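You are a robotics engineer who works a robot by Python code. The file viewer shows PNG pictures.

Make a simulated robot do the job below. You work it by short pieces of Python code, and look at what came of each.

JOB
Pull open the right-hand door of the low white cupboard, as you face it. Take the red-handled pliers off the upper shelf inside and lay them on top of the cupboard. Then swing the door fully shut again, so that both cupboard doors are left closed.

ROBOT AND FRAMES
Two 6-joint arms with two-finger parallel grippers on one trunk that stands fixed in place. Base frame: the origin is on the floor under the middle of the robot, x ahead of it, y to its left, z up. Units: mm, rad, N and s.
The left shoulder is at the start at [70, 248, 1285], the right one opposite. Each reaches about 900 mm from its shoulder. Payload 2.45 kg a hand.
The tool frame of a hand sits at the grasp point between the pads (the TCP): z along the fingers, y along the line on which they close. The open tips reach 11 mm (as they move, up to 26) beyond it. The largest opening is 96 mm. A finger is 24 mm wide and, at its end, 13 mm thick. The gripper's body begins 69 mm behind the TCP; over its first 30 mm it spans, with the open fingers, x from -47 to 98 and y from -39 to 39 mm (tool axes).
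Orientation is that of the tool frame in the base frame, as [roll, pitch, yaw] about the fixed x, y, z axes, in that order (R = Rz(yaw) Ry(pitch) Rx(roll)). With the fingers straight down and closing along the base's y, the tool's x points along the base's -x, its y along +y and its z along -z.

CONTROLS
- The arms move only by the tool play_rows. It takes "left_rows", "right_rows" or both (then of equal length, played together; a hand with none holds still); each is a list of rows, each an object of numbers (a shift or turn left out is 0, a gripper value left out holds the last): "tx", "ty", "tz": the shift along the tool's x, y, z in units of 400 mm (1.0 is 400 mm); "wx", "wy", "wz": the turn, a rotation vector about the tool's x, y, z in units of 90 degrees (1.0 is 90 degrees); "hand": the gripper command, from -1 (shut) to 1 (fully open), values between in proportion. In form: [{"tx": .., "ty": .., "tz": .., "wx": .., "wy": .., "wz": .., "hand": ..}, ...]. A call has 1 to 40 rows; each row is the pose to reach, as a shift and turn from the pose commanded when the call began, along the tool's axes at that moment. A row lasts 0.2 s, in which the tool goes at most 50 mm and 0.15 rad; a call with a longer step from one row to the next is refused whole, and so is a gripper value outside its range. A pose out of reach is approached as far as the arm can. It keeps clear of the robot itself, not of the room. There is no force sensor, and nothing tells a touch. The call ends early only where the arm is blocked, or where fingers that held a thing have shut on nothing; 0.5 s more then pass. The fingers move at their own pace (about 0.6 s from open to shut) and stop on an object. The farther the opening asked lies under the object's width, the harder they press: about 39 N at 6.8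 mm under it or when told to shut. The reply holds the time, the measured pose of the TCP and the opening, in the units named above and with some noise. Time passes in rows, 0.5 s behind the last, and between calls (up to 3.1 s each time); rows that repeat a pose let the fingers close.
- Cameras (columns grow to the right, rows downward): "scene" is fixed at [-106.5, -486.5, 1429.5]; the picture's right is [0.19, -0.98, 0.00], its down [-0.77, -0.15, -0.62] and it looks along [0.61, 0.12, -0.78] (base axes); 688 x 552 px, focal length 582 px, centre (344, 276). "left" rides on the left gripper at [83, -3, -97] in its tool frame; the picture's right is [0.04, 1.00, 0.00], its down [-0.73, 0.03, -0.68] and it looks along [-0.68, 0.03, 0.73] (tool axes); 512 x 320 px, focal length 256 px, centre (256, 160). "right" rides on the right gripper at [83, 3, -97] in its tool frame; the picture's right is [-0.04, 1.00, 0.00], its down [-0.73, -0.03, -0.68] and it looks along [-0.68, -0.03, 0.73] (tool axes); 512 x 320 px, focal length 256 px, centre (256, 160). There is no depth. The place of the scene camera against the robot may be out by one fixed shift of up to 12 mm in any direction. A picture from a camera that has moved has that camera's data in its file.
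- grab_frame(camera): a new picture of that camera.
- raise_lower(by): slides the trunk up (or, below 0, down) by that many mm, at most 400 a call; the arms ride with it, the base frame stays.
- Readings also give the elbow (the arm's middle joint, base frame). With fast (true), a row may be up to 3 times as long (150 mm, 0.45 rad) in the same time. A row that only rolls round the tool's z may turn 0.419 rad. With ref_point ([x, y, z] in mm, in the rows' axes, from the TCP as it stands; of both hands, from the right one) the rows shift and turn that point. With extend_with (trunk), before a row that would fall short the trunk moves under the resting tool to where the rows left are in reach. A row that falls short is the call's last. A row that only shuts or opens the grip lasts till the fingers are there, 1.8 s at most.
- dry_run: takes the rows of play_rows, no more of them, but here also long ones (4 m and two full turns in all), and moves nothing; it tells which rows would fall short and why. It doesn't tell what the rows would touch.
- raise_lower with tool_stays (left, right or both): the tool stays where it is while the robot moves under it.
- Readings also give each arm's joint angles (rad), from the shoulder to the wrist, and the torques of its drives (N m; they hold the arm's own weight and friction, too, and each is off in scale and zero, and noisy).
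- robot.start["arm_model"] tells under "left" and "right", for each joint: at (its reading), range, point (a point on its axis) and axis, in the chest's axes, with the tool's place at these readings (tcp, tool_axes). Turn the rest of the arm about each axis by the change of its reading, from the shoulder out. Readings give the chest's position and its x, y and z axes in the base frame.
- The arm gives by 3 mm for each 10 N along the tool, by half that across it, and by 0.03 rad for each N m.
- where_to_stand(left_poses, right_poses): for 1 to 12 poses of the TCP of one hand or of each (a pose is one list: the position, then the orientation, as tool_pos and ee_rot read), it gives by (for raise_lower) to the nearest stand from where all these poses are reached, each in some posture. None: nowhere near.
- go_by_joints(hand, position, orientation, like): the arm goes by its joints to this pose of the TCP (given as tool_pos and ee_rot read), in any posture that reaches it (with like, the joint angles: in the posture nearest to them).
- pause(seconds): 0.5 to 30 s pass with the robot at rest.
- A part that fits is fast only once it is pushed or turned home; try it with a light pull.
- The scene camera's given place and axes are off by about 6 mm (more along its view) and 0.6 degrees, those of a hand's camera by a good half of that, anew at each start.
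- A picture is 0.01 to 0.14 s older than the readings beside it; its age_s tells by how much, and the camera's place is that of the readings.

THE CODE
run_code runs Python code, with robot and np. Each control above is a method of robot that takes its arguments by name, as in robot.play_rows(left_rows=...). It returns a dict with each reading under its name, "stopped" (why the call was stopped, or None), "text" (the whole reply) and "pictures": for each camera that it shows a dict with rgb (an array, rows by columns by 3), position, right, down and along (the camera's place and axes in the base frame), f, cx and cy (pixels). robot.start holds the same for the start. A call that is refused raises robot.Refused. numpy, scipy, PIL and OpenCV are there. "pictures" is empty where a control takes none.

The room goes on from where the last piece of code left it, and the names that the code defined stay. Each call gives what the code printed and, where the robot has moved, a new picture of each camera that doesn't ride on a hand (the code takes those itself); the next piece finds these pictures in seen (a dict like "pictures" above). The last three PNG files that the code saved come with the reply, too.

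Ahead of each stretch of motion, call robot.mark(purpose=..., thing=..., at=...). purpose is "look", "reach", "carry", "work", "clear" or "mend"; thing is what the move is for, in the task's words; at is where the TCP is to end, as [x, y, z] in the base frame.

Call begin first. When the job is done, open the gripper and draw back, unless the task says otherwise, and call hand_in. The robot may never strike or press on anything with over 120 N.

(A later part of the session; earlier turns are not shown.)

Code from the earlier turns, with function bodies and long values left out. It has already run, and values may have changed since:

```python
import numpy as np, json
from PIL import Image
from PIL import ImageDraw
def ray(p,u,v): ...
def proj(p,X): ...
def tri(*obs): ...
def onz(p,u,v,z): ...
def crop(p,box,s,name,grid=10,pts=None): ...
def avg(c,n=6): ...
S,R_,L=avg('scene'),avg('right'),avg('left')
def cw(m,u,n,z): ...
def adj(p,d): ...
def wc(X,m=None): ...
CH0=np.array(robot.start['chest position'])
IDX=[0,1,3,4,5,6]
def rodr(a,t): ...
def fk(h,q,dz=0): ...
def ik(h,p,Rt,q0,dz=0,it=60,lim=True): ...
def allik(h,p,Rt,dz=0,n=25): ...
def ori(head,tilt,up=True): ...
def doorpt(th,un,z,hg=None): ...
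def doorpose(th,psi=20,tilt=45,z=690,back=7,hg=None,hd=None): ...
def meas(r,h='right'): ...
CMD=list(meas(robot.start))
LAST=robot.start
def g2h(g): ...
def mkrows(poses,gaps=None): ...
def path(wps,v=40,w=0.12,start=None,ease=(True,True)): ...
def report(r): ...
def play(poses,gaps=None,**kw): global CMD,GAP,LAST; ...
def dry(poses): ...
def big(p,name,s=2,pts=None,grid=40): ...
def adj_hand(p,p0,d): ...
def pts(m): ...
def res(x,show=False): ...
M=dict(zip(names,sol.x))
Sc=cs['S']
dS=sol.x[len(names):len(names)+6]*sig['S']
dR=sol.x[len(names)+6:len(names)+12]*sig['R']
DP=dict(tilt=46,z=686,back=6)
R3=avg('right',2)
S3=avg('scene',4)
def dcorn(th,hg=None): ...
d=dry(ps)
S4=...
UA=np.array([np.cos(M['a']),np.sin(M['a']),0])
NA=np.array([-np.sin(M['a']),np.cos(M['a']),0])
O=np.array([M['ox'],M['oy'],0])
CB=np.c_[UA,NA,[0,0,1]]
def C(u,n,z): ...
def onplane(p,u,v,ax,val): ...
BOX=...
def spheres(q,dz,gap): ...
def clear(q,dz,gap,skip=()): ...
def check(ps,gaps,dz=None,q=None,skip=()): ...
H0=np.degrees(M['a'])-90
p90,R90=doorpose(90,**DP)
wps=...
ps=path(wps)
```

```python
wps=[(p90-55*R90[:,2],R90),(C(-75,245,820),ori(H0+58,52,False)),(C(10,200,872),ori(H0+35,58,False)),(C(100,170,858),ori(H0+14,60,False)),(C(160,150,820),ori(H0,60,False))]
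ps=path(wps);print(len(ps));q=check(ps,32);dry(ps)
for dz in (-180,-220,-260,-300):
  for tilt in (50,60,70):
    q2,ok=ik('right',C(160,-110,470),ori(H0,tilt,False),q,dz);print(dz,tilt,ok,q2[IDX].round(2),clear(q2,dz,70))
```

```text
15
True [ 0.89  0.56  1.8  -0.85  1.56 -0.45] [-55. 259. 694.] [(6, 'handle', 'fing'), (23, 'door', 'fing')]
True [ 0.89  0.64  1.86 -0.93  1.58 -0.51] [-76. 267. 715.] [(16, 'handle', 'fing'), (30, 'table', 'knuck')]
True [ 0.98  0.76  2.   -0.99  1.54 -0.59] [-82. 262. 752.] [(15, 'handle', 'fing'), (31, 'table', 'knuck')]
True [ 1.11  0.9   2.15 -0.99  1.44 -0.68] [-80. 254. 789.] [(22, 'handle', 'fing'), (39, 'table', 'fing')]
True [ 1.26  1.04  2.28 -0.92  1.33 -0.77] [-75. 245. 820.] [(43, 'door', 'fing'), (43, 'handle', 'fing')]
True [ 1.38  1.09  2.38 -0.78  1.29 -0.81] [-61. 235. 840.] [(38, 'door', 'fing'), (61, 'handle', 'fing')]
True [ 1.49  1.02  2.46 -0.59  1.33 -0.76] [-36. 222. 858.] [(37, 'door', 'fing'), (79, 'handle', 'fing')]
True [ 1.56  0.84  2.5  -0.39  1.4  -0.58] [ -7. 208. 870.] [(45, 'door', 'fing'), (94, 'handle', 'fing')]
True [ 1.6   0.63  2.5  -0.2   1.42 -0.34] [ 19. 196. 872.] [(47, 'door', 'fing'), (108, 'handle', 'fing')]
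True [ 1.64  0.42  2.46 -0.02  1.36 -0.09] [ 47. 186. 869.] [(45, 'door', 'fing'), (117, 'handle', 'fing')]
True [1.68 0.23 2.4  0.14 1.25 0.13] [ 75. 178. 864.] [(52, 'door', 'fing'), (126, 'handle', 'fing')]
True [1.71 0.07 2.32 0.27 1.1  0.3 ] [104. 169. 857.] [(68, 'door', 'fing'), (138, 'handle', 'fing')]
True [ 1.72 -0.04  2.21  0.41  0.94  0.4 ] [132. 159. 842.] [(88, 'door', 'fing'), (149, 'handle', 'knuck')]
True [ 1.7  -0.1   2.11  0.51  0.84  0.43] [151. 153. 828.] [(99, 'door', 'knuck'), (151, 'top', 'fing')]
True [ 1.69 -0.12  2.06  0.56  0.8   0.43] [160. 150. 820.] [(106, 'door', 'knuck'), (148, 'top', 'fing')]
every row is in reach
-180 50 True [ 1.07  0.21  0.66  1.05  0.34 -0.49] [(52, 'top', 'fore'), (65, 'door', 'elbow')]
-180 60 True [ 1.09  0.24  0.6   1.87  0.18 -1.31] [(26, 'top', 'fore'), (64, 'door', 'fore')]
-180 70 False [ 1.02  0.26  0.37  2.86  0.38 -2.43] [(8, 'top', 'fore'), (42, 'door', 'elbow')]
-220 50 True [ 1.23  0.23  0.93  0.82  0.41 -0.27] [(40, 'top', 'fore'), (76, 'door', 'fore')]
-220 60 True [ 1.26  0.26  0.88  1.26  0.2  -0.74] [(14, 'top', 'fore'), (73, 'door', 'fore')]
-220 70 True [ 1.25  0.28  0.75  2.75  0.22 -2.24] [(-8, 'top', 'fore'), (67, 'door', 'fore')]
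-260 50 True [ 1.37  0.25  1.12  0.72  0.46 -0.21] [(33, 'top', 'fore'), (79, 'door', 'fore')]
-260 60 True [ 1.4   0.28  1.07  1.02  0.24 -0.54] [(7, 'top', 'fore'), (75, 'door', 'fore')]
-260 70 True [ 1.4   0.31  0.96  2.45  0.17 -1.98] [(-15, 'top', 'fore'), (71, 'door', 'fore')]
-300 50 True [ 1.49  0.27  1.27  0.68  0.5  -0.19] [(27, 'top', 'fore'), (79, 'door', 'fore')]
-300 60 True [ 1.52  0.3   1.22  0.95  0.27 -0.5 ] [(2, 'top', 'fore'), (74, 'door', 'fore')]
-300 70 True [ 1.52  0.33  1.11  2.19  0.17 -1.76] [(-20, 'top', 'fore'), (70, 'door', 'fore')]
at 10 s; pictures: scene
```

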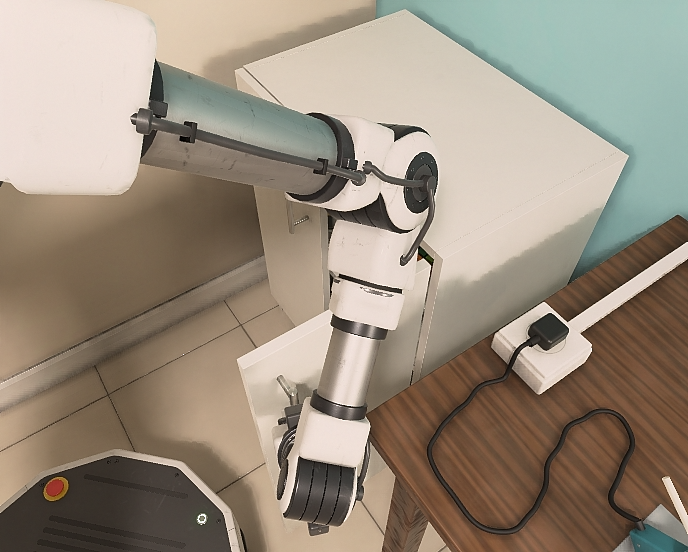

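```python
up=(C(-85,245,800),ori(H0+62,50,False))
robot.mark(purpose='clear',thing='handle of the right-hand cupboard door',at=up[0].tolist())
ps=[tuple(CMD)]+path([(p90-55*R90[:,2],R90),up],ease=(True,False))
check(ps,32)
r=play(ps,[32]*len(ps))
S5=adj(avg('scene',2),dS)
dd=np.abs(S5['rgb'][352:375,232:255].astype(float)-S4['rgb'][352:375,232:255]).mean();print('door corner change',dd)
if not r['stopped'] and dd<8:
    wps=[(C(-60,215,850),ori(H0+50,54,False)),(C(15,178,872),ori(H0+33,58,False)),(C(100,158,860),ori(H0+14,60,False)),(C(160,150,830),ori(H0,60,False))]
    ps=path(wps,ease=(False,True));check(ps,32)
    robot.mark(purpose='reach',thing='red-handled pliers',at=wps[-1][0].tolist())
    r=play(ps,list(np.interp(np.arange(len(ps)),[0,len(ps)-5,len(ps)-1],[32,32,70])))
    R6=adj_hand(avg('right',3),R_,dR);S6=adj(avg('scene',4),dS);big(R6,'a.png')
    crop(S6,(300,140,460,330),6,'b.png',20)
```

```text
True [ 0.89  0.53  1.78 -0.82  1.54 -0.43] [-44. 254. 686.] [(3, 'handle', 'fing'), (12, 'door', 'fing')]
True [ 0.89  0.56  1.8  -0.84  1.56 -0.45] [-53. 258. 693.] [(6, 'handle', 'fing'), (22, 'door', 'fing')]
True [ 0.88  0.61  1.85 -0.91  1.58 -0.5 ] [-71. 266. 710.] [(12, 'handle', 'fing'), (32, 'table', 'knuck')]
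True [ 0.94  0.72  1.95 -0.97  1.56 -0.56] [-82. 264. 739.] [(17, 'handle', 'fing'), (28, 'table', 'knuck')]
True [ 1.04  0.84  2.07 -0.99  1.49 -0.62] [-86. 256. 770.] [(14, 'handle', 'fing'), (31, 'table', 'fing')]
True [ 1.18  0.99  2.18 -1.    1.36 -0.71] [-85. 245. 800.] [(30, 'handle', 'fing'), (37, 'table', 'fing')]
t 12.6 stopped None | pos [ 192.6 -395.   799.4] cup [-85.1 246.4 799.4] | err [-1.1  0.9 -0.6] [-0.001 -0.005  0.002] gap 31.9
  q [1.168, 1.0, 0.0, 2.189, -1.012, 1.377, -0.721] tq [5.56, 6.42, 0.23, 4.42, -0.57, 0.61, 0.03] elbow [-166.   89. 1174.] chest [5.1, -1.9, 1285.6]
door corner change 4.571518588531821
True [ 1.36  1.16  2.3  -0.91  1.21 -0.81] [-75. 230. 830.] [(45, 'door', 'fing'), (52, 'handle', 'fing')]
True [ 1.53  1.26  2.39 -0.74  1.12 -0.91] [-60. 215. 850.] [(45, 'door', 'fing'), (72, 'handle', 'fing')]
True [ 1.6   1.14  2.44 -0.55  1.2  -0.84] [-37. 200. 862.] [(40, 'door', 'fing'), (88, 'handle', 'fing')]
True [ 1.63  0.91  2.47 -0.36  1.3  -0.62] [ -7. 187. 870.] [(45, 'door', 'fing'), (102, 'handle', 'fing')]
True [ 1.66  0.68  2.46 -0.18  1.33 -0.37] [ 21. 176. 872.] [(47, 'door', 'fing'), (117, 'handle', 'fing')]
True [ 1.69  0.46  2.43 -0.02  1.29 -0.12] [ 49. 168. 870.] [(46, 'door', 'fing'), (129, 'handle', 'fing')]
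True [1.71 0.27 2.38 0.14 1.19 0.1 ] [ 78. 162. 865.] [(55, 'door', 'fing'), (137, 'handle', 'fing')]
True [1.73 0.1  2.3  0.27 1.07 0.26] [106. 157. 858.] [(71, 'door', 'fing'), (148, 'handle', 'fing')]
True [ 1.74 -0.03  2.21  0.41  0.93  0.38] [133. 153. 847.] [(90, 'door', 'fing'), (152, 'top', 'fing')]
True [ 1.73 -0.1   2.13  0.51  0.84  0.42] [151. 151. 836.] [(104, 'door', 'knuck'), (150, 'top', 'fing')]
True [ 1.72 -0.13  2.09  0.56  0.79  0.43] [160. 150. 830.] [(110, 'door', 'knuck'), (149, 'top', 'fing')]
t 15.4 stopped None | pos [ 433.  -289.2  831.7] cup [159.5 150.7 831.7] | err [-0.9  0.2  1.7] [-0.003 -0.005 -0.005] gap 70.0
  q [1.723, -0.136, 0.0, 2.112, 0.557, 0.812, 0.454] tq [19.81, 0.53, 0.35, 2.31, 0.11, 0.56, 0.01] elbow [ 233.  211. 1312.] chest [6.0, 0.4, 1285.2]
at 15 s; pictures: scene, a.png, b.png
```

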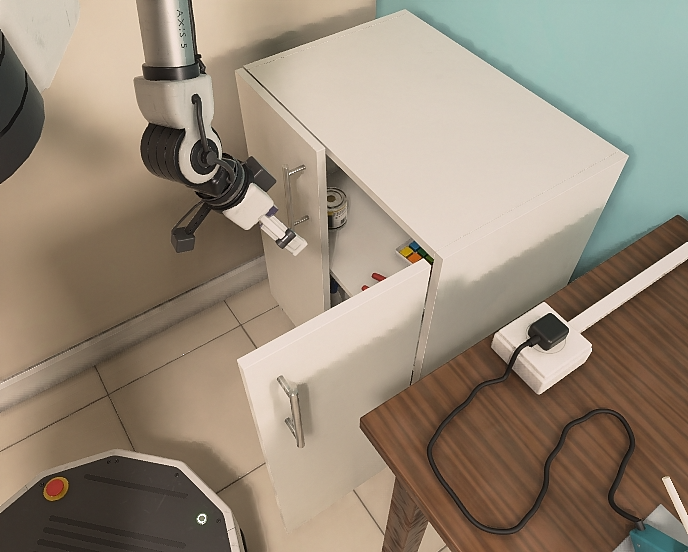

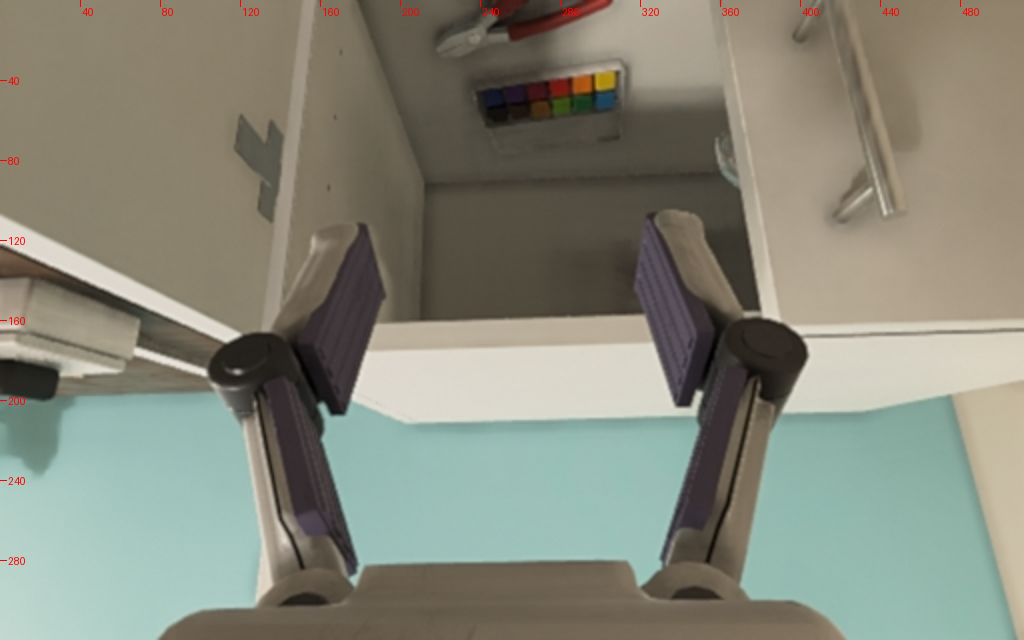

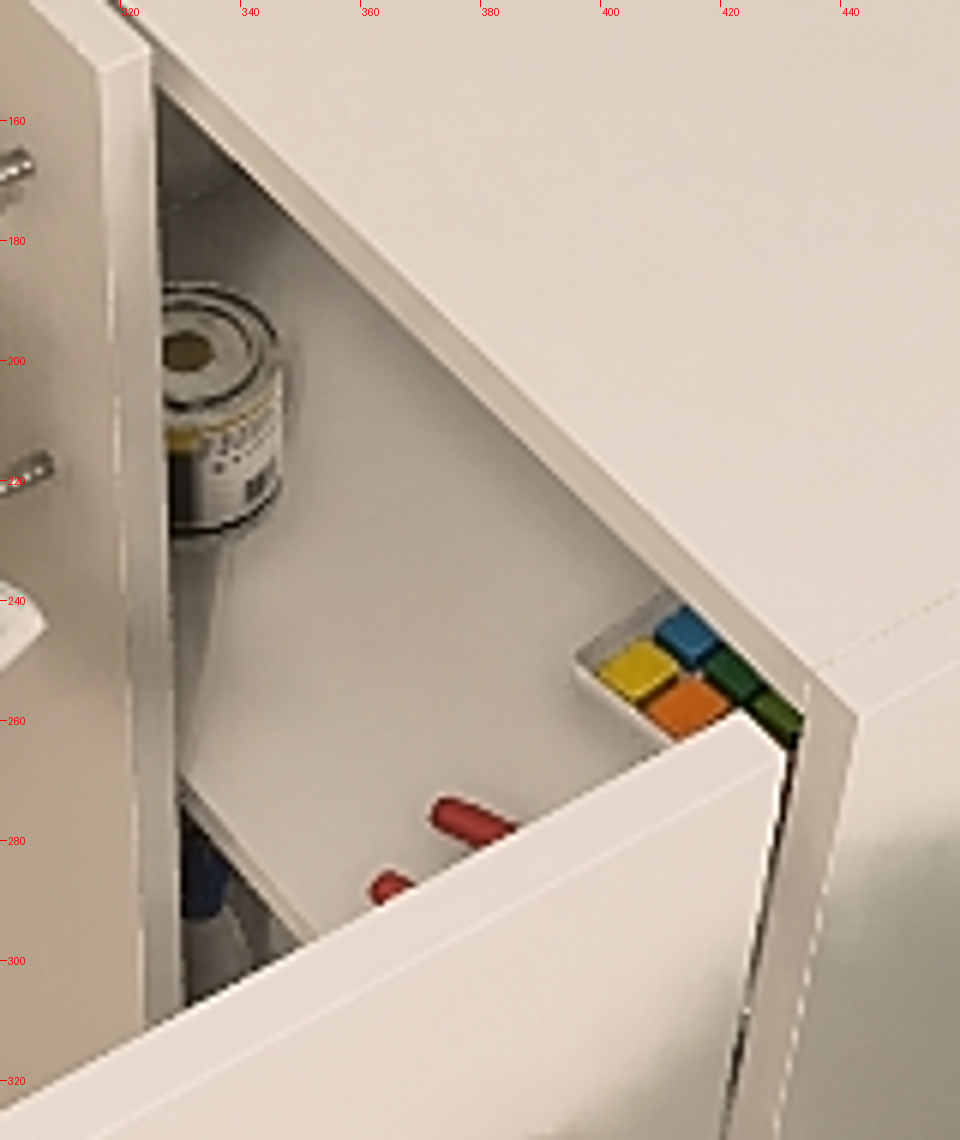

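```python
crop(R6,(190,0,350,100),8,'a.png',10)
for n,a,b in [('yellow',(406.3,251.5),(302.3,39.5)),('blue',(414.3,245.7),(302.5,49.5)),('orange',(414.3,258),(291,42)),('handle end',(373,275.3),(304.5,1)),('box corner',(396,249.5),(312,31))]:
    X,e=tri((S6,*a),(R6,*b));print(n,wc(X),e)
zs=447
for n,p,uv,z in [('shelf front',S6,(330,269),zs),('shelf front',S6,(352.5,296),zs),('back corner',R6,(212.5,91.5),zs),('side',R6,(178,0),zs),('tip',R6,(218.5,24),zs+6),('pivot',R6,(238,18),zs+8),('h1 start',R6,(254,17),zs+8),('h1 end',S6,(372.5,275.3),zs+8),('h2 end',S6,(362.5,287.7),zs+8),('box r',R6,(236,44),zs+12)]:
    print(n,wc(onz(p,*uv,z)))
print(onplane(R6,178,0,0,18),onplane(R6,212.5,91.5,0,18))
```

```text
yellow [ 255.387 -189.963  462.319] [array([-0.1,  0.9]), array([0.5, 0.7])]
blue [ 257.748 -213.833  466.665] [array([-0. ,  0.1]), array([0. , 0.1])]
orange [ 230.509 -192.372  464.351] [array([-0. ,  0.4]), array([0.2, 0.3])]
handle end [245.156 -92.796 461.474] [array([ 0.1, -0.3]), array([-0.2, -0.4])]
box corner [ 275.916 -177.704  454.581] [array([-0.1,  1.7]), array([1. , 1.5])]
shelf front [320.441 -32.315 447.   ]
shelf front [232.543 -31.083 447.   ]
back corner [  14.939 -401.028  447.   ]
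side [ 13.927 -90.823 447.   ]
tip [  79.585 -144.42   453.   ]
pivot [ 120.868 -130.077  455.   ]
h1 start [ 152.46 -129.58  455.  ]
h1 end [249.136 -94.481 455.   ]
h2 end [233.783 -57.414 455.   ]
box r [ 109.375 -195.739  459.   ]
[ 18.    -80.988 458.506] [  18.    -387.204  455.707]
at 15 s; pictures: a.png
```

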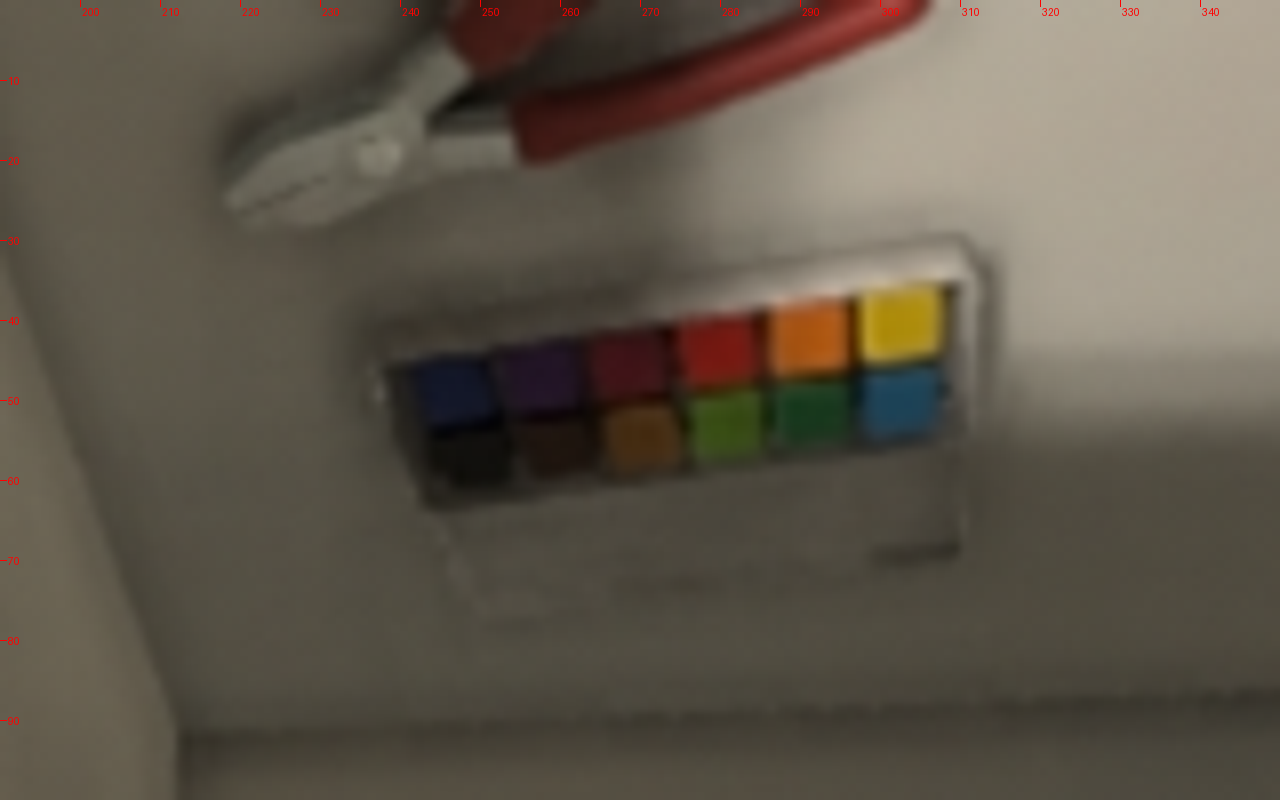

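```python
def overlay(p,q,dz,gap,box,s,name):
    crop(p,box,s,name,20);im=Image.open(name);d=ImageDraw.Draw(im)
    X,rr,nm=spheres(q,dz,gap)
    for x,r_ in zip(X,rr):
        W=C(*x);u,v=proj(p,W);k=p['f']*r_/((W-p['position'])@p['along'])*s;a,b=(u-box[0])*s,(v-box[1])*s
        d.ellipse([a-k,b-k,a+k,b+k],outline='red')
    im.save(name)
    ps=fk('right',q,dz)[2];print('mm/px at wrist',((ps[5]-p['position'])@p['along'])/p['f'],proj(p,ps[5]),'fore',((ps[4]-p['position'])@p['along'])/p['f'],proj(p,ps[4]))
overlay(S6,np.array(LAST['right_joint angles']),0,70,(100,0,340,280),4,'a.png')
overlay(S4,np.array([0.894, 0.539, 0.0, 1.789, -0.834, 1.555, -0.443]),0,12,(0,0,480,552),2,'b.png')
```

```text
mm/px at wrist 1.1008513097942876 [180.88  152.285] fore 0.9259126220871137 [150.484 -71.428]
mm/px at wrist 1.0045228937508601 [315.883 486.735] fore 0.986372300992144 [369.475 283.304]
at 15 s; pictures: a.png, b.png
```

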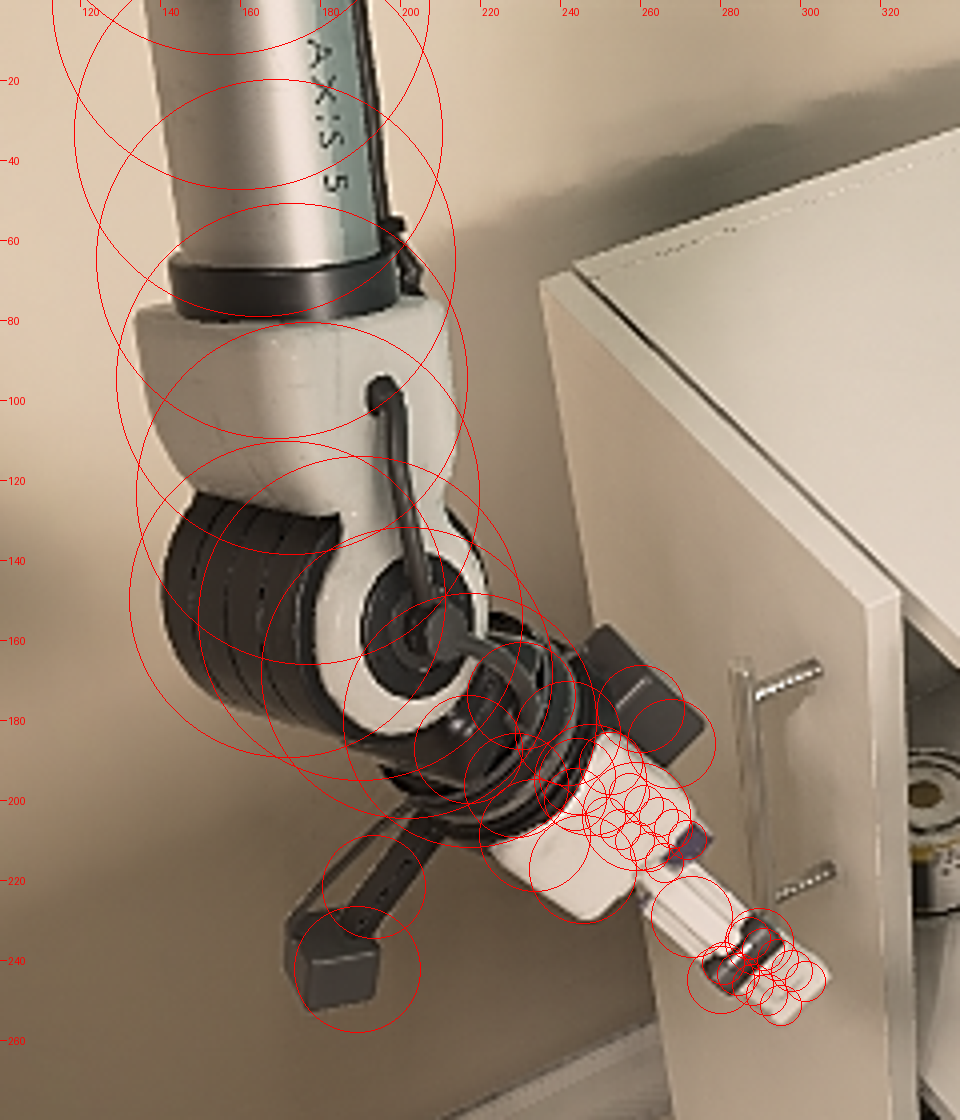

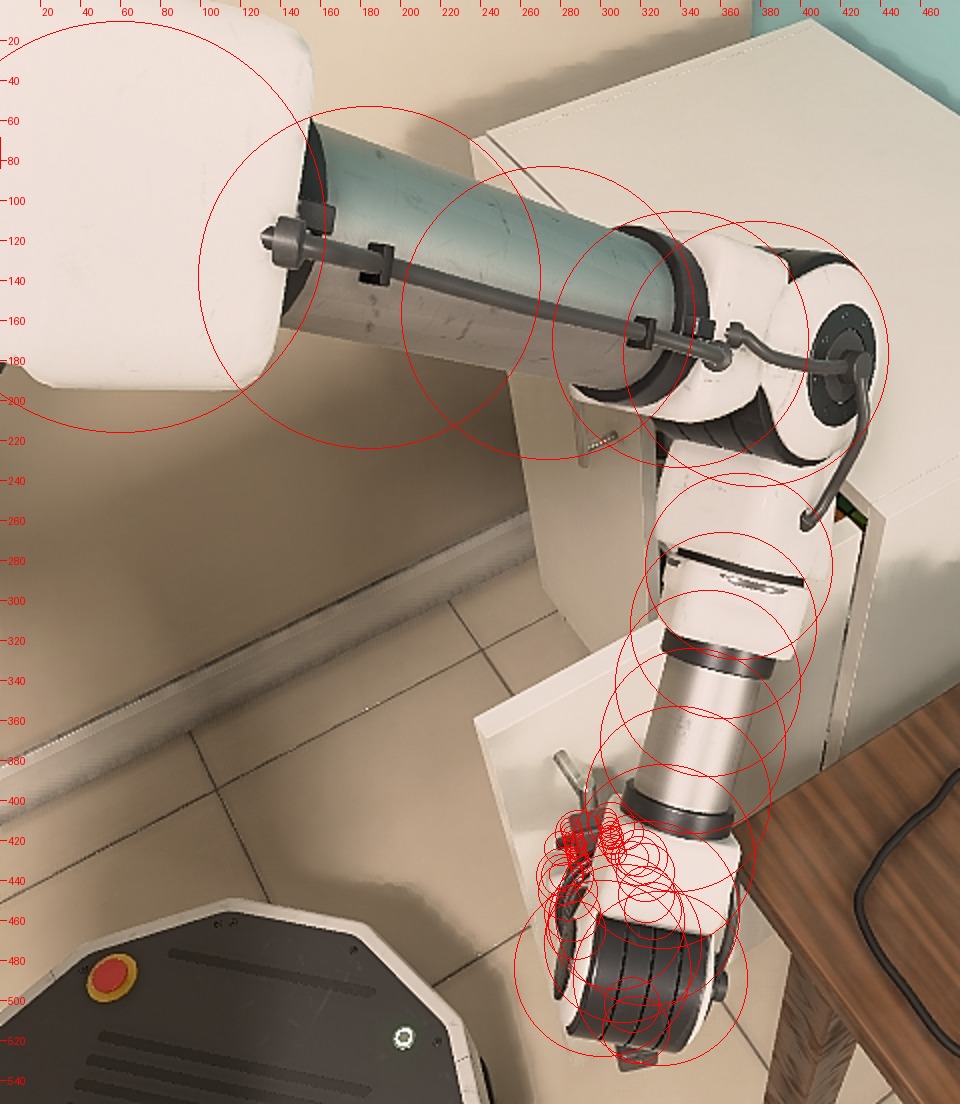

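```python
ZS=452
BOX['shelf']=[(18,579),(-400,-30),(ZS-18,ZS)];BOX['paint']=[(105,278),(-300,-175),(ZS,ZS+15)]
def gori(ang,lean,roll,camside):
    a,l,r_=np.radians([ang,lean,roll])
    ax=CB@[np.cos(a),np.sin(a),0];pn=CB@[-np.sin(a),np.cos(a),0];upv=np.array([0,0,1.])
    up2=upv*np.cos(r_)+pn*np.sin(r_)
    z=-(up2*np.cos(l)+ax*np.sin(l));x=(ax*np.cos(l)-up2*np.sin(l))*camside
    return np.c_[x,np.cross(z,x),z]
q6=np.array(LAST['right_joint angles'])
out=[]
for ang in (23,33):
 for roll in (0,6,12):
  best=[]
  for cam in (1,-1):
   for lean in (0,10,15,20,25,30):
    for dz in (-240,-270,-300,-330,-360,-400):
        Rg=gori(ang,lean,roll,cam);p=C(165,-104,ZS+6)-18*Rg[:,2]
        for q0 in ([1.3,.1,0,.5,2.3,.8,-1.2*cam],[1.3,.1,0,.5,-0.7,-.8,1.6*cam]):
            q,ok=ik('right',p,Rg,q0,dz,it=30)
            if ok:c=clear(q,dz,66,('shelf','paint'));best.append((c[0][0],cam,lean,dz,q[IDX].round(2).tolist(),c))
  best.sort(reverse=True);print(ang,roll)
  for b in best[:6]:print('   ',b)
```

```text
23 0
    (-5, 1, 30, -300, [1.25, 0.17, 0.41, 2.6, 1.03, -1.02], [(-5, 'ldoor', 'wrist'), (11, 'top', 'fore')])
    (-5, 1, 30, -300, [1.25, 0.17, 0.41, -0.54, -1.03, 2.12], [(-5, 'ldoor', 'wrist'), (11, 'top', 'fore')])
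    (-5, 1, 30, -330, [1.4, 0.18, 0.65, 2.54, 0.96, -0.96], [(-5, 'ldoor', 'wrist'), (1, 'top', 'fore')])
    (-5, 1, 30, -330, [1.39, 0.18, 0.65, -0.6, -0.96, 2.18], [(-5, 'ldoor', 'wrist'), (1, 'top', 'fore')])
    (-5, 1, 30, -360, [1.5, 0.18, 0.79, 2.5, 0.93, -0.93], [(-5, 'ldoor', 'wrist'), (-2, 'top', 'fore')])
    (-5, 1, 30, -360, [1.5, 0.18, 0.79, -0.64, -0.93, 2.21], [(-5, 'ldoor', 'wrist'), (-2, 'top', 'fore')])
23 6
    (1, 1, 25, -270, [1.28, 0.19, 0.59, -0.58, -0.78, 2.23], [(1, 'top', 'fore'), (7, 'ldoor', 'wrist')])
    (0, 1, 25, -270, [1.28, 0.19, 0.59, 2.56, 0.78, -0.91], [(0, 'top', 'fore'), (7, 'ldoor', 'wrist')])
    (0, 1, 20, -240, [1.17, 0.21, 0.43, 2.73, 0.76, -1.06], [(0, 'top', 'fore'), (20, 'ldoor', 'cam')])
    (0, 1, 20, -240, [1.17, 0.21, 0.43, -0.41, -0.77, 2.09], [(0, 'top', 'fore'), (20, 'ldoor', 'cam')])
    (0, -1, 25, -270, [1.28, 0.19, 0.59, 2.56, 0.78, 2.23], [(0, 'top', 'fore'), (7, 'ldoor', 'wrist')])
    (0, -1, 25, -270, [1.28, 0.19, 0.59, -0.58, -0.78, -0.91], [(0, 'top', 'fore'), (7, 'ldoor', 'wrist')])
23 12
    (14, -1, 25, -240, [1.22, 0.17, 0.58, 2.44, 0.67, 2.4], [(14, 'ldoor', 'wrist'), (14, 'top', 'fore')])
    (14, -1, 25, -240, [1.22, 0.17, 0.58, -0.7, -0.67, -0.74], [(14, 'ldoor', 'wrist'), (14, 'top', 'fore')])
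    (11, 1, 25, -240, [1.22, 0.17, 0.58, 2.44, 0.67, -0.74], [(11, 'ldoor', 'cam'), (14, 'top', 'fore')])
    (11, 1, 25, -240, [1.22, 0.17, 0.58, -0.7, -0.67, 2.4], [(11, 'ldoor', 'cam'), (14, 'top', 'fore')])
    (6, 1, 25, -270, [1.35, 0.18, 0.78, 2.35, 0.62, -0.65], [(6, 'top', 'fore'), (11, 'ldoor', 'cam')])
    (6, 1, 25, -270, [1.35, 0.18, 0.78, -0.8, -0.62, 2.49], [(6, 'top', 'fore'), (11, 'ldoor', 'cam')])
33 0
    (0, 1, 25, -270, [1.26, 0.19, 0.54, 2.61, 0.81, -1.16], [(0, 'top', 'fore'), (8, 'ldoor', 'wrist')])
    (0, 1, 25, -270, [1.26, 0.19, 0.54, -0.53, -0.81, 1.98], [(0, 'top', 'fore'), (8, 'ldoor', 'wrist')])
    (0, -1, 25, -270, [1.26, 0.19, 0.54, 2.61, 0.81, 1.98], [(0, 'top', 'fore'), (8, 'ldoor', 'wrist')])
    (0, -1, 25, -270, [1.26, 0.19, 0.54, -0.53, -0.81, -1.16], [(0, 'top', 'fore'), (8, 'ldoor', 'wrist')])
    (-6, 1, 30, -330, [1.47, 0.18, 0.83, 2.4, 0.8, -0.97], [(-6, 'ldoor', 'wrist'), (1, 'top', 'fore')])
    (-6, 1, 30, -330, [1.47, 0.18, 0.83, -0.74, -0.8, 2.17], [(-6, 'ldoor', 'wrist'), (1, 'top', 'fore')])
33 6
    (9, 1, 25, -240, [1.21, 0.18, 0.56, 2.52, 0.68, -1.01], [(9, 'top', 'fore'), (12, 'ldoor', 'cam')])
    (9, 1, 25, -240, [1.21, 0.18, 0.56, -0.63, -0.68, 2.13], [(9, 'top', 'fore'), (12, 'ldoor', 'cam')])
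    (9, -1, 25, -240, [1.21, 0.18, 0.56, 2.51, 0.68, 2.13], [(9, 'top', 'fore'), (16, 'ldoor', 'wrist')])
    (9, -1, 25, -240, [1.21, 0.18, 0.56, -0.63, -0.68, -1.01], [(9, 'top', 'fore'), (16, 'ldoor', 'wrist')])
    (5, 1, 30, -330, [1.51, 0.18, 0.98, 2.23, 0.67, -0.74], [(5, 'ldoor', 'wrist'), (5, 'top', 'fore')])
    (5, 1, 30, -330, [1.51, 0.18, 0.98, -0.92, -0.67, 2.4], [(5, 'ldoor', 'wrist'), (5, 'top', 'fore')])
33 12
    (17, -1, 30, -240, [1.24, 0.16, 0.67, 2.21, 0.62, 2.49], [(17, 'ldoor', 'wrist'), (26, 'top', 'fore')])
    (17, -1, 30, -240, [1.24, 0.16, 0.67, -0.94, -0.62, -0.65], [(17, 'ldoor', 'wrist'), (26, 'top', 'fore')])
    (17, -1, 30, -270, [1.36, 0.16, 0.85, 2.11, 0.59, 2.58], [(17, 'ldoor', 'wrist'), (20, 'top', 'fore')])
    (17, -1, 30, -270, [1.36, 0.16, 0.85, -1.04, -0.59, -0.56], [(17, 'ldoor', 'wrist'), (20, 'top', 'fore')])
    (16, -1, 30, -300, [1.46, 0.17, 0.98, -1.1, -0.58, -0.5], [(16, 'ldoor', 'wrist'), (16, 'top', 'fore')])
    (15, -1, 30, -300, [1.46, 0.17, 0.98, 2.04, 0.58, 2.64], [(15, 'top', 'fore'), (16, 'ldoor', 'wrist')])
at 15 s; pictures: none, as the robot has not moved
```

```python
robot.mark(purpose='reach',thing='red-handled pliers',at=(CMD[0]-[0,0,250]).tolist())
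r=robot.raise_lower(by=-250);CMD[0]=CMD[0]-[0,0,250];LAST=r;report(r);print(r['left_tool_pos'],r['chest axes'])
R7=adj_hand(avg('right',4),R_,dR);S7=adj(avg('scene',4),dS);big(R7,'a.png')
crop(R7,(170,80,350,180),7,'b.png',10)
```

```text
t 19.1 stopped None | pos [ 432.4 -289.1  581.8] cup [159.1 151.2 581.8] | err [-1.5  0.3  1.8] [-0.002 -0.005 -0.002] gap 70.0
  q [1.726, -0.134, 0.0, 2.114, 0.555, 0.812, 0.452] tq [18.92, 1.06, 0.22, 1.67, 0.23, 0.47, -0.07] elbow [ 230.  209. 1061.] chest [4.7, 0.4, 1035.2]
[562.6, 248.7, 737.8] [[1.0, 0.0, -0.0042], [0.0, 1.0, -0.0001], [0.0042, 0.0001, 1.0]]
at 19 s; pictures: scene, a.png, b.png
```

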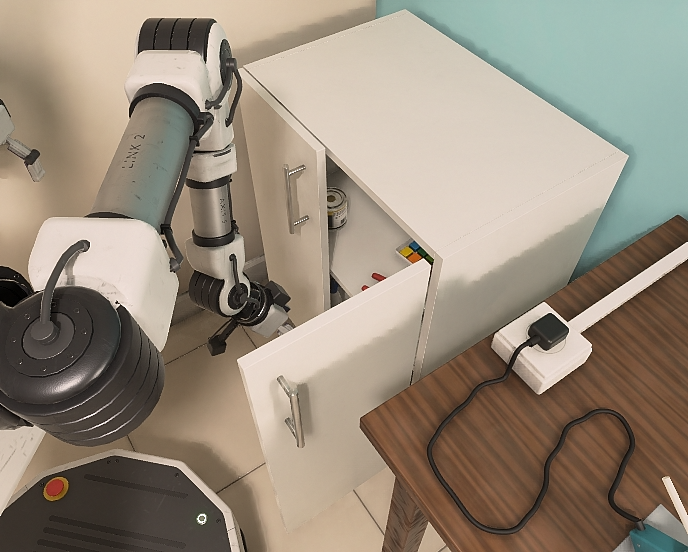

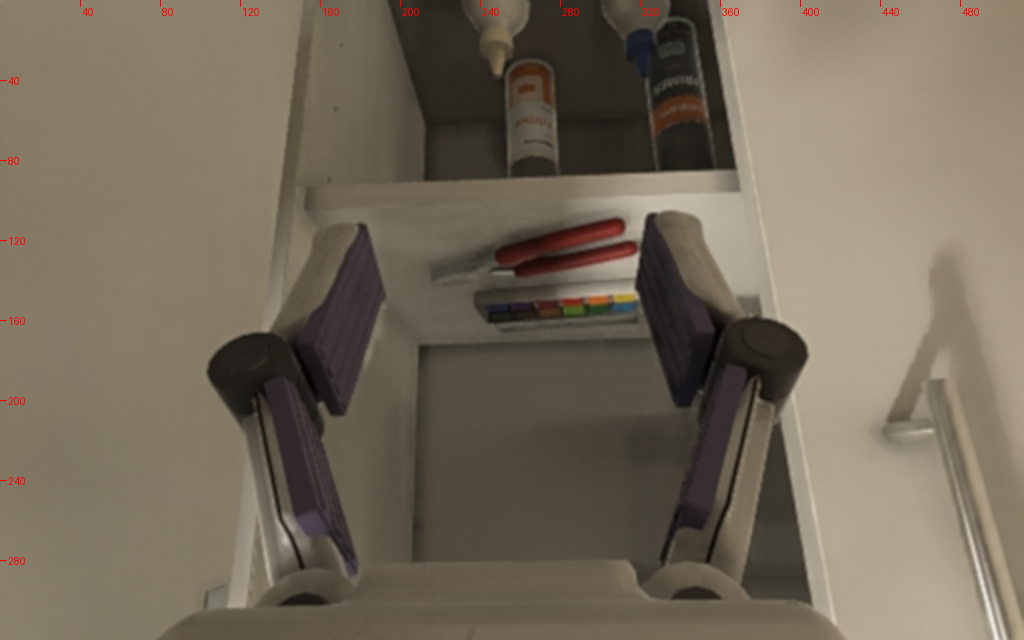

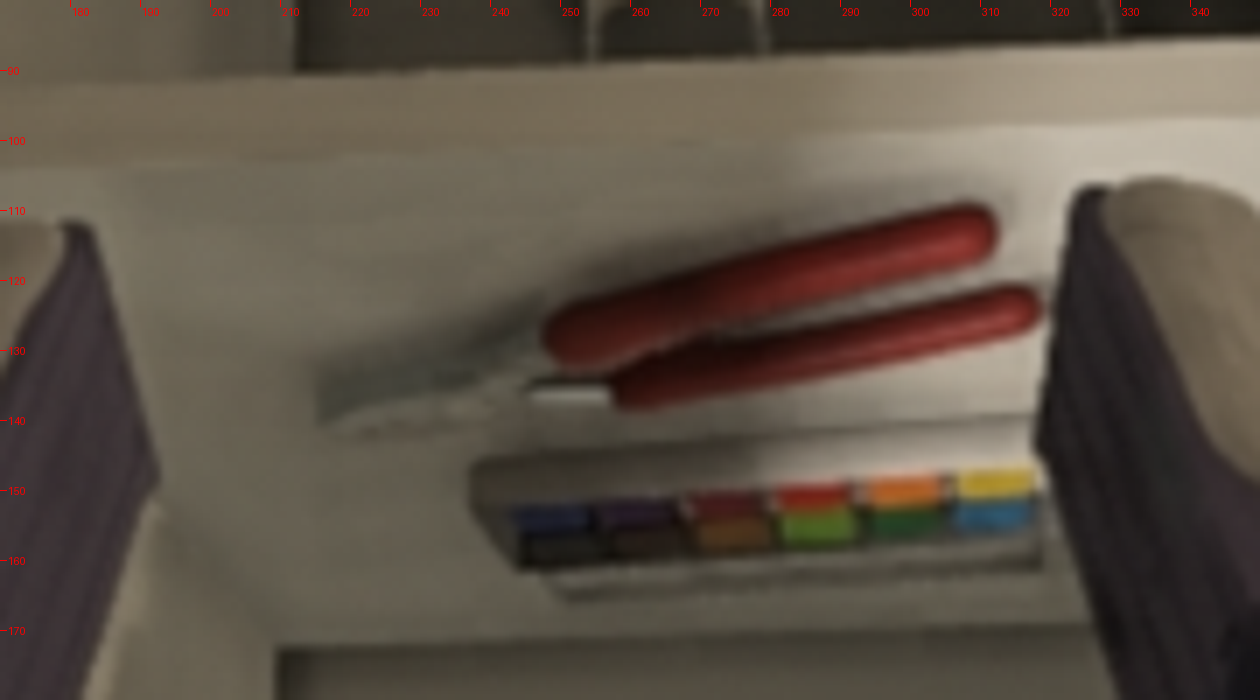

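```python
T={}
for n,obs in [('yellow',[(R6,302.3,39.5),(R7,312.3,149)]),('blue',[(R6,302.5,49.5),(R7,311.8,153.8)]),('orange',[(R6,291,42),(R7,299.3,150)]),('back corner',[(R6,212.2,91.7),(R7,209.5,172.5)]),
 ('tip top',[(R6,218.3,25),(R7,215.8,141)]),('h1 start',[(R6,254.3,16.5),(R7,257.3,135)]),('h2 start',[(R6,247.7,6.5),(R7,248.3,128.5)]),('h1 end',[(S6,374.5,275.7),(R7,315,124),(R6,302.8,-0.5)]),('h2 end',[(S6,364.8,287.8),(R7,308.3,113.7)]),('paint r',[(R6,237,45.5),(R7,237.3,152)])]:
    X,e=tri(*obs);T[n]=wc(X);print(n,wc(X).round(1),e)
for z in (446,448,450,452,454):
    print(z,[wc(onz(R7,*uv,z))[:2].round(1) for uv in [(180,104),(340,97)]],[wc(onz(R7,*uv,z-18))[1].round(1) for uv in [(215,90.3),(340,85.3)]],wc(onz(S6,352.5,296,z))[:2].round(1))
print('ldoor edge',[onplane(R7,*uv,1,0).round(1) for uv in [(375.5,80),(412,280)]])
for z in (457,):
    print([wc(onz(R7,*uv,z)).round(1) for uv in [(252,127.7),(265,124.7),(280,120.3),(295,116.5),(308.3,113.7)]]);print([wc(onz(R7,*uv,z)).round(1) for uv in [(260,134.5),(275,132.5),(290,129.5),(305,126),(315,124)]])
```

```text
yellow [ 254.  -183.8  465.7] [array([ 0.3, -0.1]), array([-0.4,  0.1])]
blue [ 258.7 -215.8  464.7] [array([ 0.3, -0.1]), array([-0.3,  0.1])]
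orange [ 230.8 -191.2  464.3] [array([ 0.4, -0.1]), array([-0.4,  0.1])]
back corner [  15.7 -397.3  450.1] [array([0.3, 0. ]), array([-0.3,  0. ])]
tip top [  81.2 -139.5  460.6] [array([0.5, 0. ]), array([-0.5,  0. ])]
h1 start [ 153.7 -125.7  457.8] [array([ 0.3, -0. ]), array([-0.3,  0. ])]
h2 start [ 141.2 -105.4  454.5] [array([-0.3, -0. ]), array([0.4, 0. ])]
h1 end [244.5 -96.5 455.2] [array([0.1, 0.6]), array([-0.1,  0.3]), array([0.6, 0.2])]
h2 end [229.5 -60.7 455.3] [array([0.2, 0.5]), array([0.6, 0.4])]
paint r [ 112.4 -196.6  462.4] [array([ 0.4, -0. ]), array([-0.4,  0. ])]
446 [array([ 52.5, -35.6]), array([266.7, -33. ])] [np.float64(-33.9), np.float64(-33.5)] [233.2 -31.5]
448 [array([ 53.7, -32.1]), array([265.5, -29.5])] [np.float64(-30.8), np.float64(-30.4)] [231.9 -30.6]
450 [array([ 55. , -28.6]), array([264.4, -26. ])] [np.float64(-27.6), np.float64(-27.2)] [230.7 -29.8]
452 [array([ 56.2, -25.1]), array([263.2, -22.6])] [np.float64(-24.5), np.float64(-24.1)] [229.5 -28.9]
454 [array([ 57.5, -21.6]), array([262. , -19.1])] [np.float64(-21.3), np.float64(-21.0)] [228.3 -28. ]
ldoor edge [array([300.,   0., 444.]), array([300.4,   0. , 663.1])]
[array([146.8, -97.2, 457. ]), array([167.1, -87.8, 457. ]), array([189.2, -74.2, 457. ]), array([210.1, -63.5, 457. ]), array([227.8, -56.2, 457. ])]
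[array([ 158.7, -125.9,  457. ]), array([ 183.5, -119.5,  457. ]), array([ 207.1, -109.3,  457. ]), array([229.3, -97.7, 457. ]), array([243.6, -91.5, 457. ])]
at 19 s; pictures: none, as the robot has not moved
```

```python
def tool_px(p,pose,u,v,x=12):
    o,d=ray(p,u,v);o=pose[1].T@(o-pose[0]);d=pose[1].T@d;return o+d*(x-o[0])/d[0]
pose7=meas(LAST)
for g,uvs in [(96,[(152,123.5),(356,115.5)]),(70,[(182,112),(324,106.5)]),(42,[(212,105.5),(295,102)]),(12,[(240.5,104),(265,103)])]:
    print(g,[tool_px(R7,pose7,*uv).round(1) for uv in uvs],[tool_px(R_,meas(robot.start),*uv).round(1) for uv in uvs])
ZS=449;BOX['shelf']=[(18,579),(-400,-29),(ZS-18,ZS)];BOX['paint']=[(108,275),(-300,-172),(ZS,ZS+16)];BOX['ldoor'][0]=(300,597)
TIP=np.array([81,-141.]);AXD=np.array([np.cos(np.radians(22)),np.sin(np.radians(22))])
def gpose(s,ang,lean,roll,h=1.0,cam=-1,w=38):
    Rg=gori(ang,lean,roll,cam);c=TIP+s*AXD
    p=C(*c,0)-Rg@[11*cam,0,25]
    low=min((Rg@[x,y,25])[2] for x in(-12,12) for y in(-w/2-10,w/2+10));p[2]=ZS+h-low
    return p,Rg
for s in (80,88):
 for ang in (22,28,34):
  for lean in (26,30,34):
    a=gpose(s,ang,lean,5);q,ok=ik('right',*a,[1.3,.1,0,.7,2.3,.8,2.2],-250)
    print(s,ang,lean,ok,wc(a[0]).round(),q[IDX].round(2),clear(q,-250,60,('shelf','paint')))
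```

```text
96 [array([ 12. , -51.1,  11.1]), array([12. , 49.8, 12.3])] [array([ 12. , -48.4,   6.7]), array([12. , 50.6,  8. ])]
70 [array([ 12. , -38.1,  20.9]), array([12. , 36. , 21.6])] [array([ 12. , -35.7,  16.3]), array([12. , 37. , 17.1])]
42 [array([ 12. , -23. ,  26.4]), array([12. , 21.6, 27.1])] [array([ 12. , -20.9,  21.7]), array([12. , 22.9, 22.5])]
12 [array([12. , -7.6, 26.9]), array([12. ,  5.6, 27.1])] [array([12. , -5.9, 22.3]), array([12. ,  7.1, 22.5])]
80 22 26 True [ 155. -108.  480.] [1.16 0.2  0.36 2.64 0.89 2.14] [(1, 'top', 'fore'), (22, 'ldoor', 'wrist')]
80 22 30 False [ 157. -108.  480.] [1.11 0.18 0.26 2.6  0.97 2.17] [(8, 'ldoor', 'wrist'), (14, 'top', 'fore')]
80 22 34 False [ 159. -107.  480.] [0.92 0.16 0.03 2.63 1.19 2.08] [(-3, 'door', 'upper'), (16, 'ldoor', 'wrist')]
80 28 26 True [ 155. -108.  480.] [1.23 0.21 0.53 2.55 0.76 2.14] [(-3, 'top', 'fore'), (25, 'ldoor', 'wrist')]
80 28 30 True [ 157. -108.  480.] [1.18 0.18 0.44 2.5  0.84 2.17] [(9, 'top', 'fore'), (11, 'ldoor', 'wrist')]
80 28 34 False [ 158. -107.  480.] [1.06 0.16 0.18 2.51 1.   2.14] [(-1, 'ldoor', 'wrist'), (31, 'door', 'upper')]
80 34 26 True [ 155. -108.  480.] [1.27 0.21 0.65 2.47 0.66 2.13] [(-3, 'top', 'fore'), (31, 'ldoor', 'wrist')]
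80 34 30 True [ 156. -107.  480.] [1.25 0.19 0.6  2.39 0.72 2.2 ] [(6, 'top', 'fore'), (19, 'ldoor', 'wrist')]
80 34 34 True [ 158. -106.  480.] [1.2  0.16 0.52 2.35 0.8  2.24] [(7, 'ldoor', 'wrist'), (19, 'top', 'fore')]
88 22 26 True [ 163. -105.  480.] [1.14 0.19 0.31 2.66 0.92 2.13] [(6, 'top', 'fore'), (14, 'ldoor', 'wrist')]
88 22 30 False [ 164. -105.  480.] [1.03 0.17 0.08 2.64 1.06 2.12] [(0, 'ldoor', 'wrist'), (22, 'door', 'upper')]
88 22 34 False [ 166. -104.  480.] [1.2  0.15 0.47 2.48 0.93 2.3 ] [(-8, 'ldoor', 'wrist'), (16, 'top', 'fore')]
88 28 26 True [ 162. -105.  480.] [1.22 0.2  0.51 2.56 0.77 2.14] [(0, 'top', 'fore'), (17, 'ldoor', 'wrist')]
88 28 30 True [ 164. -105.  480.] [1.17 0.17 0.41 2.51 0.86 2.17] [(4, 'ldoor', 'wrist'), (13, 'top', 'fore')]
88 28 34 False [ 166. -104.  480.] [1.06 0.15 0.18 2.51 1.   2.14] [(-8, 'ldoor', 'wrist'), (32, 'lhandle', 'wrist')]
88 34 26 True [ 162. -105.  480.] [1.27 0.2  0.64 2.47 0.67 2.13] [(0, 'top', 'fore'), (23, 'ldoor', 'wrist')]
88 34 30 True [ 164. -104.  480.] [1.24 0.18 0.58 2.4  0.74 2.2 ] [(10, 'top', 'fore'), (11, 'ldoor', 'wrist')]
88 34 34 True [ 165. -103.  480.] [1.19 0.15 0.5  2.36 0.82 2.23] [(0, 'ldoor', 'wrist'), (23, 'top', 'fore')]
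at 19 s; pictures: none, as the robot has not moved
```

```python
ANG,LEAN=31,30
PN=CB@[-np.sin(np.radians(ANG)),np.cos(np.radians(ANG)),0];ZA=np.array([0,0,1.])
G=gpose(84,ANG,LEAN,5);G=(G[0]+3*PN,G[1])
G1=(G[0]+14*ZA+3*PN,gori(ANG,LEAN,13,-1))
G2=(G[0]+26*ZA+22*PN,gori(ANG,LEAN,15,-1))
G3=(C(160,10,535),gori(ANG+12,LEAN-4,18,-1))
ps=path([G3,G2],w=0.135);print(len(ps));q=check(ps,62)
ps2=path([G1,G],v=10,w=0.05,start=G2);check(ps2,62,q=q,skip=('shelf',))
dry(ps+ps2);
```

```text
23
True [ 1.72 -0.13  2.09  0.56  0.79  0.38] [160. 150. 580.] [(83, 'door', 'knuck'), (102, 'handle', 'wrist')]
True [ 1.72 -0.13  2.09  0.56  0.78  0.27] [160. 149. 580.] [(83, 'door', 'knuck'), (103, 'handle', 'wrist')]
True [ 1.72 -0.12  2.08  0.57  0.78  0.13] [160. 148. 579.] [(83, 'door', 'knuck'), (103, 'handle', 'wrist')]
True [ 1.72 -0.12  2.08  0.57  0.79  0.  ] [160. 146. 579.] [(84, 'door', 'knuck'), (103, 'handle', 'wrist')]
True [ 1.71 -0.11  2.08  0.56  0.8  -0.13] [160. 144. 578.] [(77, 'door', 'cam'), (95, 'handle', 'cam')]
True [ 1.71 -0.11  2.07  0.56  0.8  -0.27] [160. 142. 577.] [(68, 'door', 'cam'), (86, 'handle', 'cam')]
True [ 1.71 -0.1   2.07  0.55  0.82 -0.4 ] [161. 139. 576.] [(59, 'door', 'cam'), (77, 'handle', 'cam')]
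True [ 1.7  -0.09  2.06  0.54  0.83 -0.53] [161. 135. 575.] [(51, 'door', 'cam'), (70, 'handle', 'cam')]
True [ 1.7  -0.07  2.05  0.53  0.83 -0.67] [161. 131. 574.] [(44, 'door', 'cam'), (67, 'handle', 'cam')]
True [ 1.69 -0.06  2.05  0.51  0.84 -0.8 ] [161. 127. 573.] [(39, 'door', 'cam'), (67, 'handle', 'cam')]
True [ 1.69 -0.04  2.04  0.5   0.85 -0.94] [161. 122. 571.] [(35, 'door', 'cam'), (71, 'handle', 'cam')]
True [ 1.69 -0.02  2.02  0.48  0.85 -1.08] [161. 117. 569.] [(32, 'door', 'cam'), (78, 'handle', 'cam')]
True [ 1.68 -0.    2.01  0.47  0.84 -1.22] [161. 111. 567.] [(31, 'door', 'cam'), (89, 'handle', 'cam')]
True [ 1.68  0.02  1.99  0.46  0.83 -1.37] [161. 104. 565.] [(32, 'door', 'cam'), (95, 'handle', 'wrist')]
True [ 1.68  0.04  1.97  0.45  0.81 -1.52] [161.  95. 562.] [(34, 'door', 'cam'), (98, 'handle', 'wrist')]
True [ 1.67  0.06  1.94  0.45  0.78 -1.68] [161.  86. 559.] [(39, 'door', 'cam'), (102, 'handle', 'wrist')]
True [ 1.67  0.08  1.89  0.48  0.74 -1.85] [161.  73. 555.] [(45, 'door', 'cam'), (104, 'rside', 'cam')]
True [ 1.66  0.1   1.83  0.54  0.68 -2.07] [161.  55. 549.] [(54, 'door', 'cam'), (89, 'rside', 'cam')]
True [ 1.63  0.12  1.68  0.79  0.58 -2.39] [160.  23. 539.] [(66, 'door', 'cam'), (78, 'rside', 'cam')]
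True [ 1.59  0.14  1.5   1.15  0.51 -2.72] [158. -11. 528.] [(58, 'shelf', 'fing'), (69, 'top', 'fore')]
False [ 1.53  0.17  1.31  1.47  0.5  -3.  ] [153. -48. 517.] [(34, 'shelf', 'fing'), (39, 'top', 'fore')]
False [ 1.47  0.18  1.16  1.7   0.51 -3.  ] [149. -72. 510.] [(21, 'top', 'fore'), (23, 'shelf', 'fing')]
False [ 1.44  0.19  1.07  1.82  0.53 -3.  ] [147. -85. 506.] [(13, 'top', 'fore'), (18, 'shelf', 'fing')]
False [ 1.43  0.19  1.04  1.86  0.53 -3.  ] [149. -88. 504.] [(11, 'top', 'fore'), (38, 'ldoor', 'wrist')]
False [ 1.41  0.19  0.98  1.93  0.55 -3.  ] [153. -94. 501.] [(9, 'top', 'fore'), (35, 'ldoor', 'wrist')]
False [ 1.37  0.19  0.89  2.04  0.57 -3.  ] [ 157. -100.  495.] [(7, 'top', 'fore'), (31, 'ldoor', 'wrist')]
False [ 1.33  0.18  0.79  2.19  0.62 -3.  ] [ 158. -102.  489.] [(7, 'top', 'fore'), (26, 'ldoor', 'wrist')]
False [ 1.28  0.18  0.69  2.32  0.68 -3.  ] [ 158. -103.  484.] [(7, 'top', 'fore'), (19, 'ldoor', 'wrist')]
False [ 1.25  0.18  0.61  2.39  0.73 -3.  ] [ 159. -103.  482.] [(8, 'top', 'fore'), (15, 'ldoor', 'wrist')]
False [ 1.23  0.18  0.57  2.43  0.76 -3.  ] [ 159. -103.  480.] [(9, 'top', 'fore'), (13, 'ldoor', 'wrist')]
right hand would fall short: row 22, 23, 24, 25, 26, 27, 28, 29, 30 (row 22: joint 6 at its end (1 is at the shoulder); short by 22.0 mm and 0.052 rad; another posture of the arm reaches the last pose; with extend_with the robot looks for a place from which the rows are in reach)
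at 19 s; pictures: scene
```

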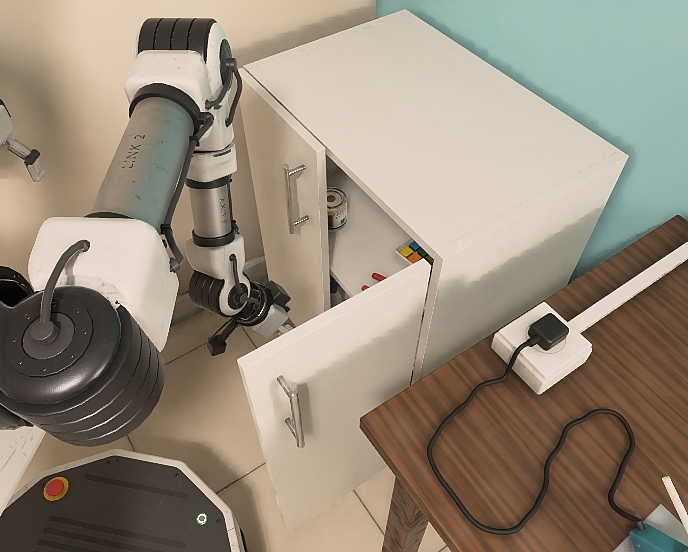

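```python
ANG,LEAN=31,30
G=gpose(84,ANG,LEAN,5,cam=1);G=(G[0]+3*PN,G[1])
G1=(G[0]+14*ZA+3*PN,gori(ANG,LEAN,13,1))
G2=(G[0]+26*ZA+22*PN,gori(ANG,LEAN,15,1))
G3=(C(150,0,535),gori(ANG+18,LEAN,14,1))
ps=path([G3,G2],v=35,w=0.12);print(len(ps));q=check(ps,62)
ps2=path([G1,G],v=10,w=0.05,start=G2);check(ps2,62,q=q,skip=('shelf',))
dry(ps+ps2);
```

```text
11
True [ 1.72 -0.11  2.07  0.57  0.79  0.45] [159. 143. 578.] [(82, 'door', 'knuck'), (103, 'handle', 'wrist')]
True [ 1.71 -0.07  2.03  0.6   0.77  0.47] [158. 128. 574.] [(81, 'door', 'knuck'), (105, 'handle', 'wrist')]
True [ 1.7  -0.03  1.97  0.64  0.75  0.5 ] [156. 107. 568.] [(80, 'door', 'knuck'), (110, 'handle', 'wrist')]
True [1.68 0.02 1.91 0.68 0.72 0.52] [155.  84. 561.] [(80, 'door', 'knuck'), (117, 'ldoor', 'knuck')]
True [1.67 0.06 1.83 0.73 0.68 0.53] [153.  60. 554.] [(81, 'door', 'knuck'), (105, 'ldoor', 'knuck')]
True [1.65 0.1  1.73 0.82 0.63 0.51] [152.  34. 546.] [(82, 'door', 'knuck'), (89, 'shelf', 'fing')]
True [1.62 0.13 1.62 0.96 0.58 0.45] [150.   7. 537.] [(73, 'shelf', 'fing'), (84, 'door', 'knuck')]
True [1.58 0.15 1.48 1.17 0.53 0.3 ] [149. -21. 528.] [(53, 'shelf', 'fing'), (63, 'top', 'fore')]
True [1.52 0.17 1.3  1.48 0.51 0.06] [148. -52. 517.] [(35, 'shelf', 'fing'), (37, 'top', 'fore')]
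True [ 1.47  0.18  1.15  1.71  0.52 -0.13] [148. -74. 510.] [(20, 'top', 'fore'), (27, 'shelf', 'fing')]
True [ 1.44  0.19  1.07  1.82  0.53 -0.22] [147. -85. 506.] [(13, 'top', 'fore'), (23, 'shelf', 'fing')]
True [ 1.43  0.19  1.04  1.86  0.54 -0.27] [149. -88. 504.] [(11, 'top', 'fore'), (29, 'ldoor', 'cam')]
True [ 1.41  0.19  0.98  1.94  0.55 -0.35] [153. -94. 501.] [(8, 'top', 'fore'), (26, 'ldoor', 'cam')]
True [ 1.37  0.19  0.89  2.05  0.57 -0.48] [ 157. -100.  495.] [(7, 'top', 'fore'), (22, 'ldoor', 'cam')]
True [ 1.32  0.18  0.78  2.2   0.62 -0.65] [ 158. -102.  489.] [(7, 'top', 'fore'), (21, 'ldoor', 'cam')]
True [ 1.28  0.18  0.68  2.33  0.69 -0.8 ] [ 158. -103.  484.] [(7, 'top', 'fore'), (18, 'ldoor', 'wrist')]
True [ 1.24  0.18  0.6   2.4   0.74 -0.89] [ 159. -103.  482.] [(8, 'top', 'fore'), (14, 'ldoor', 'wrist')]
True [ 1.22  0.18  0.55  2.44  0.77 -0.94] [ 159. -103.  480.] [(9, 'top', 'fore'), (12, 'ldoor', 'wrist')]
every row is in reach
at 19 s; pictures: scene
```

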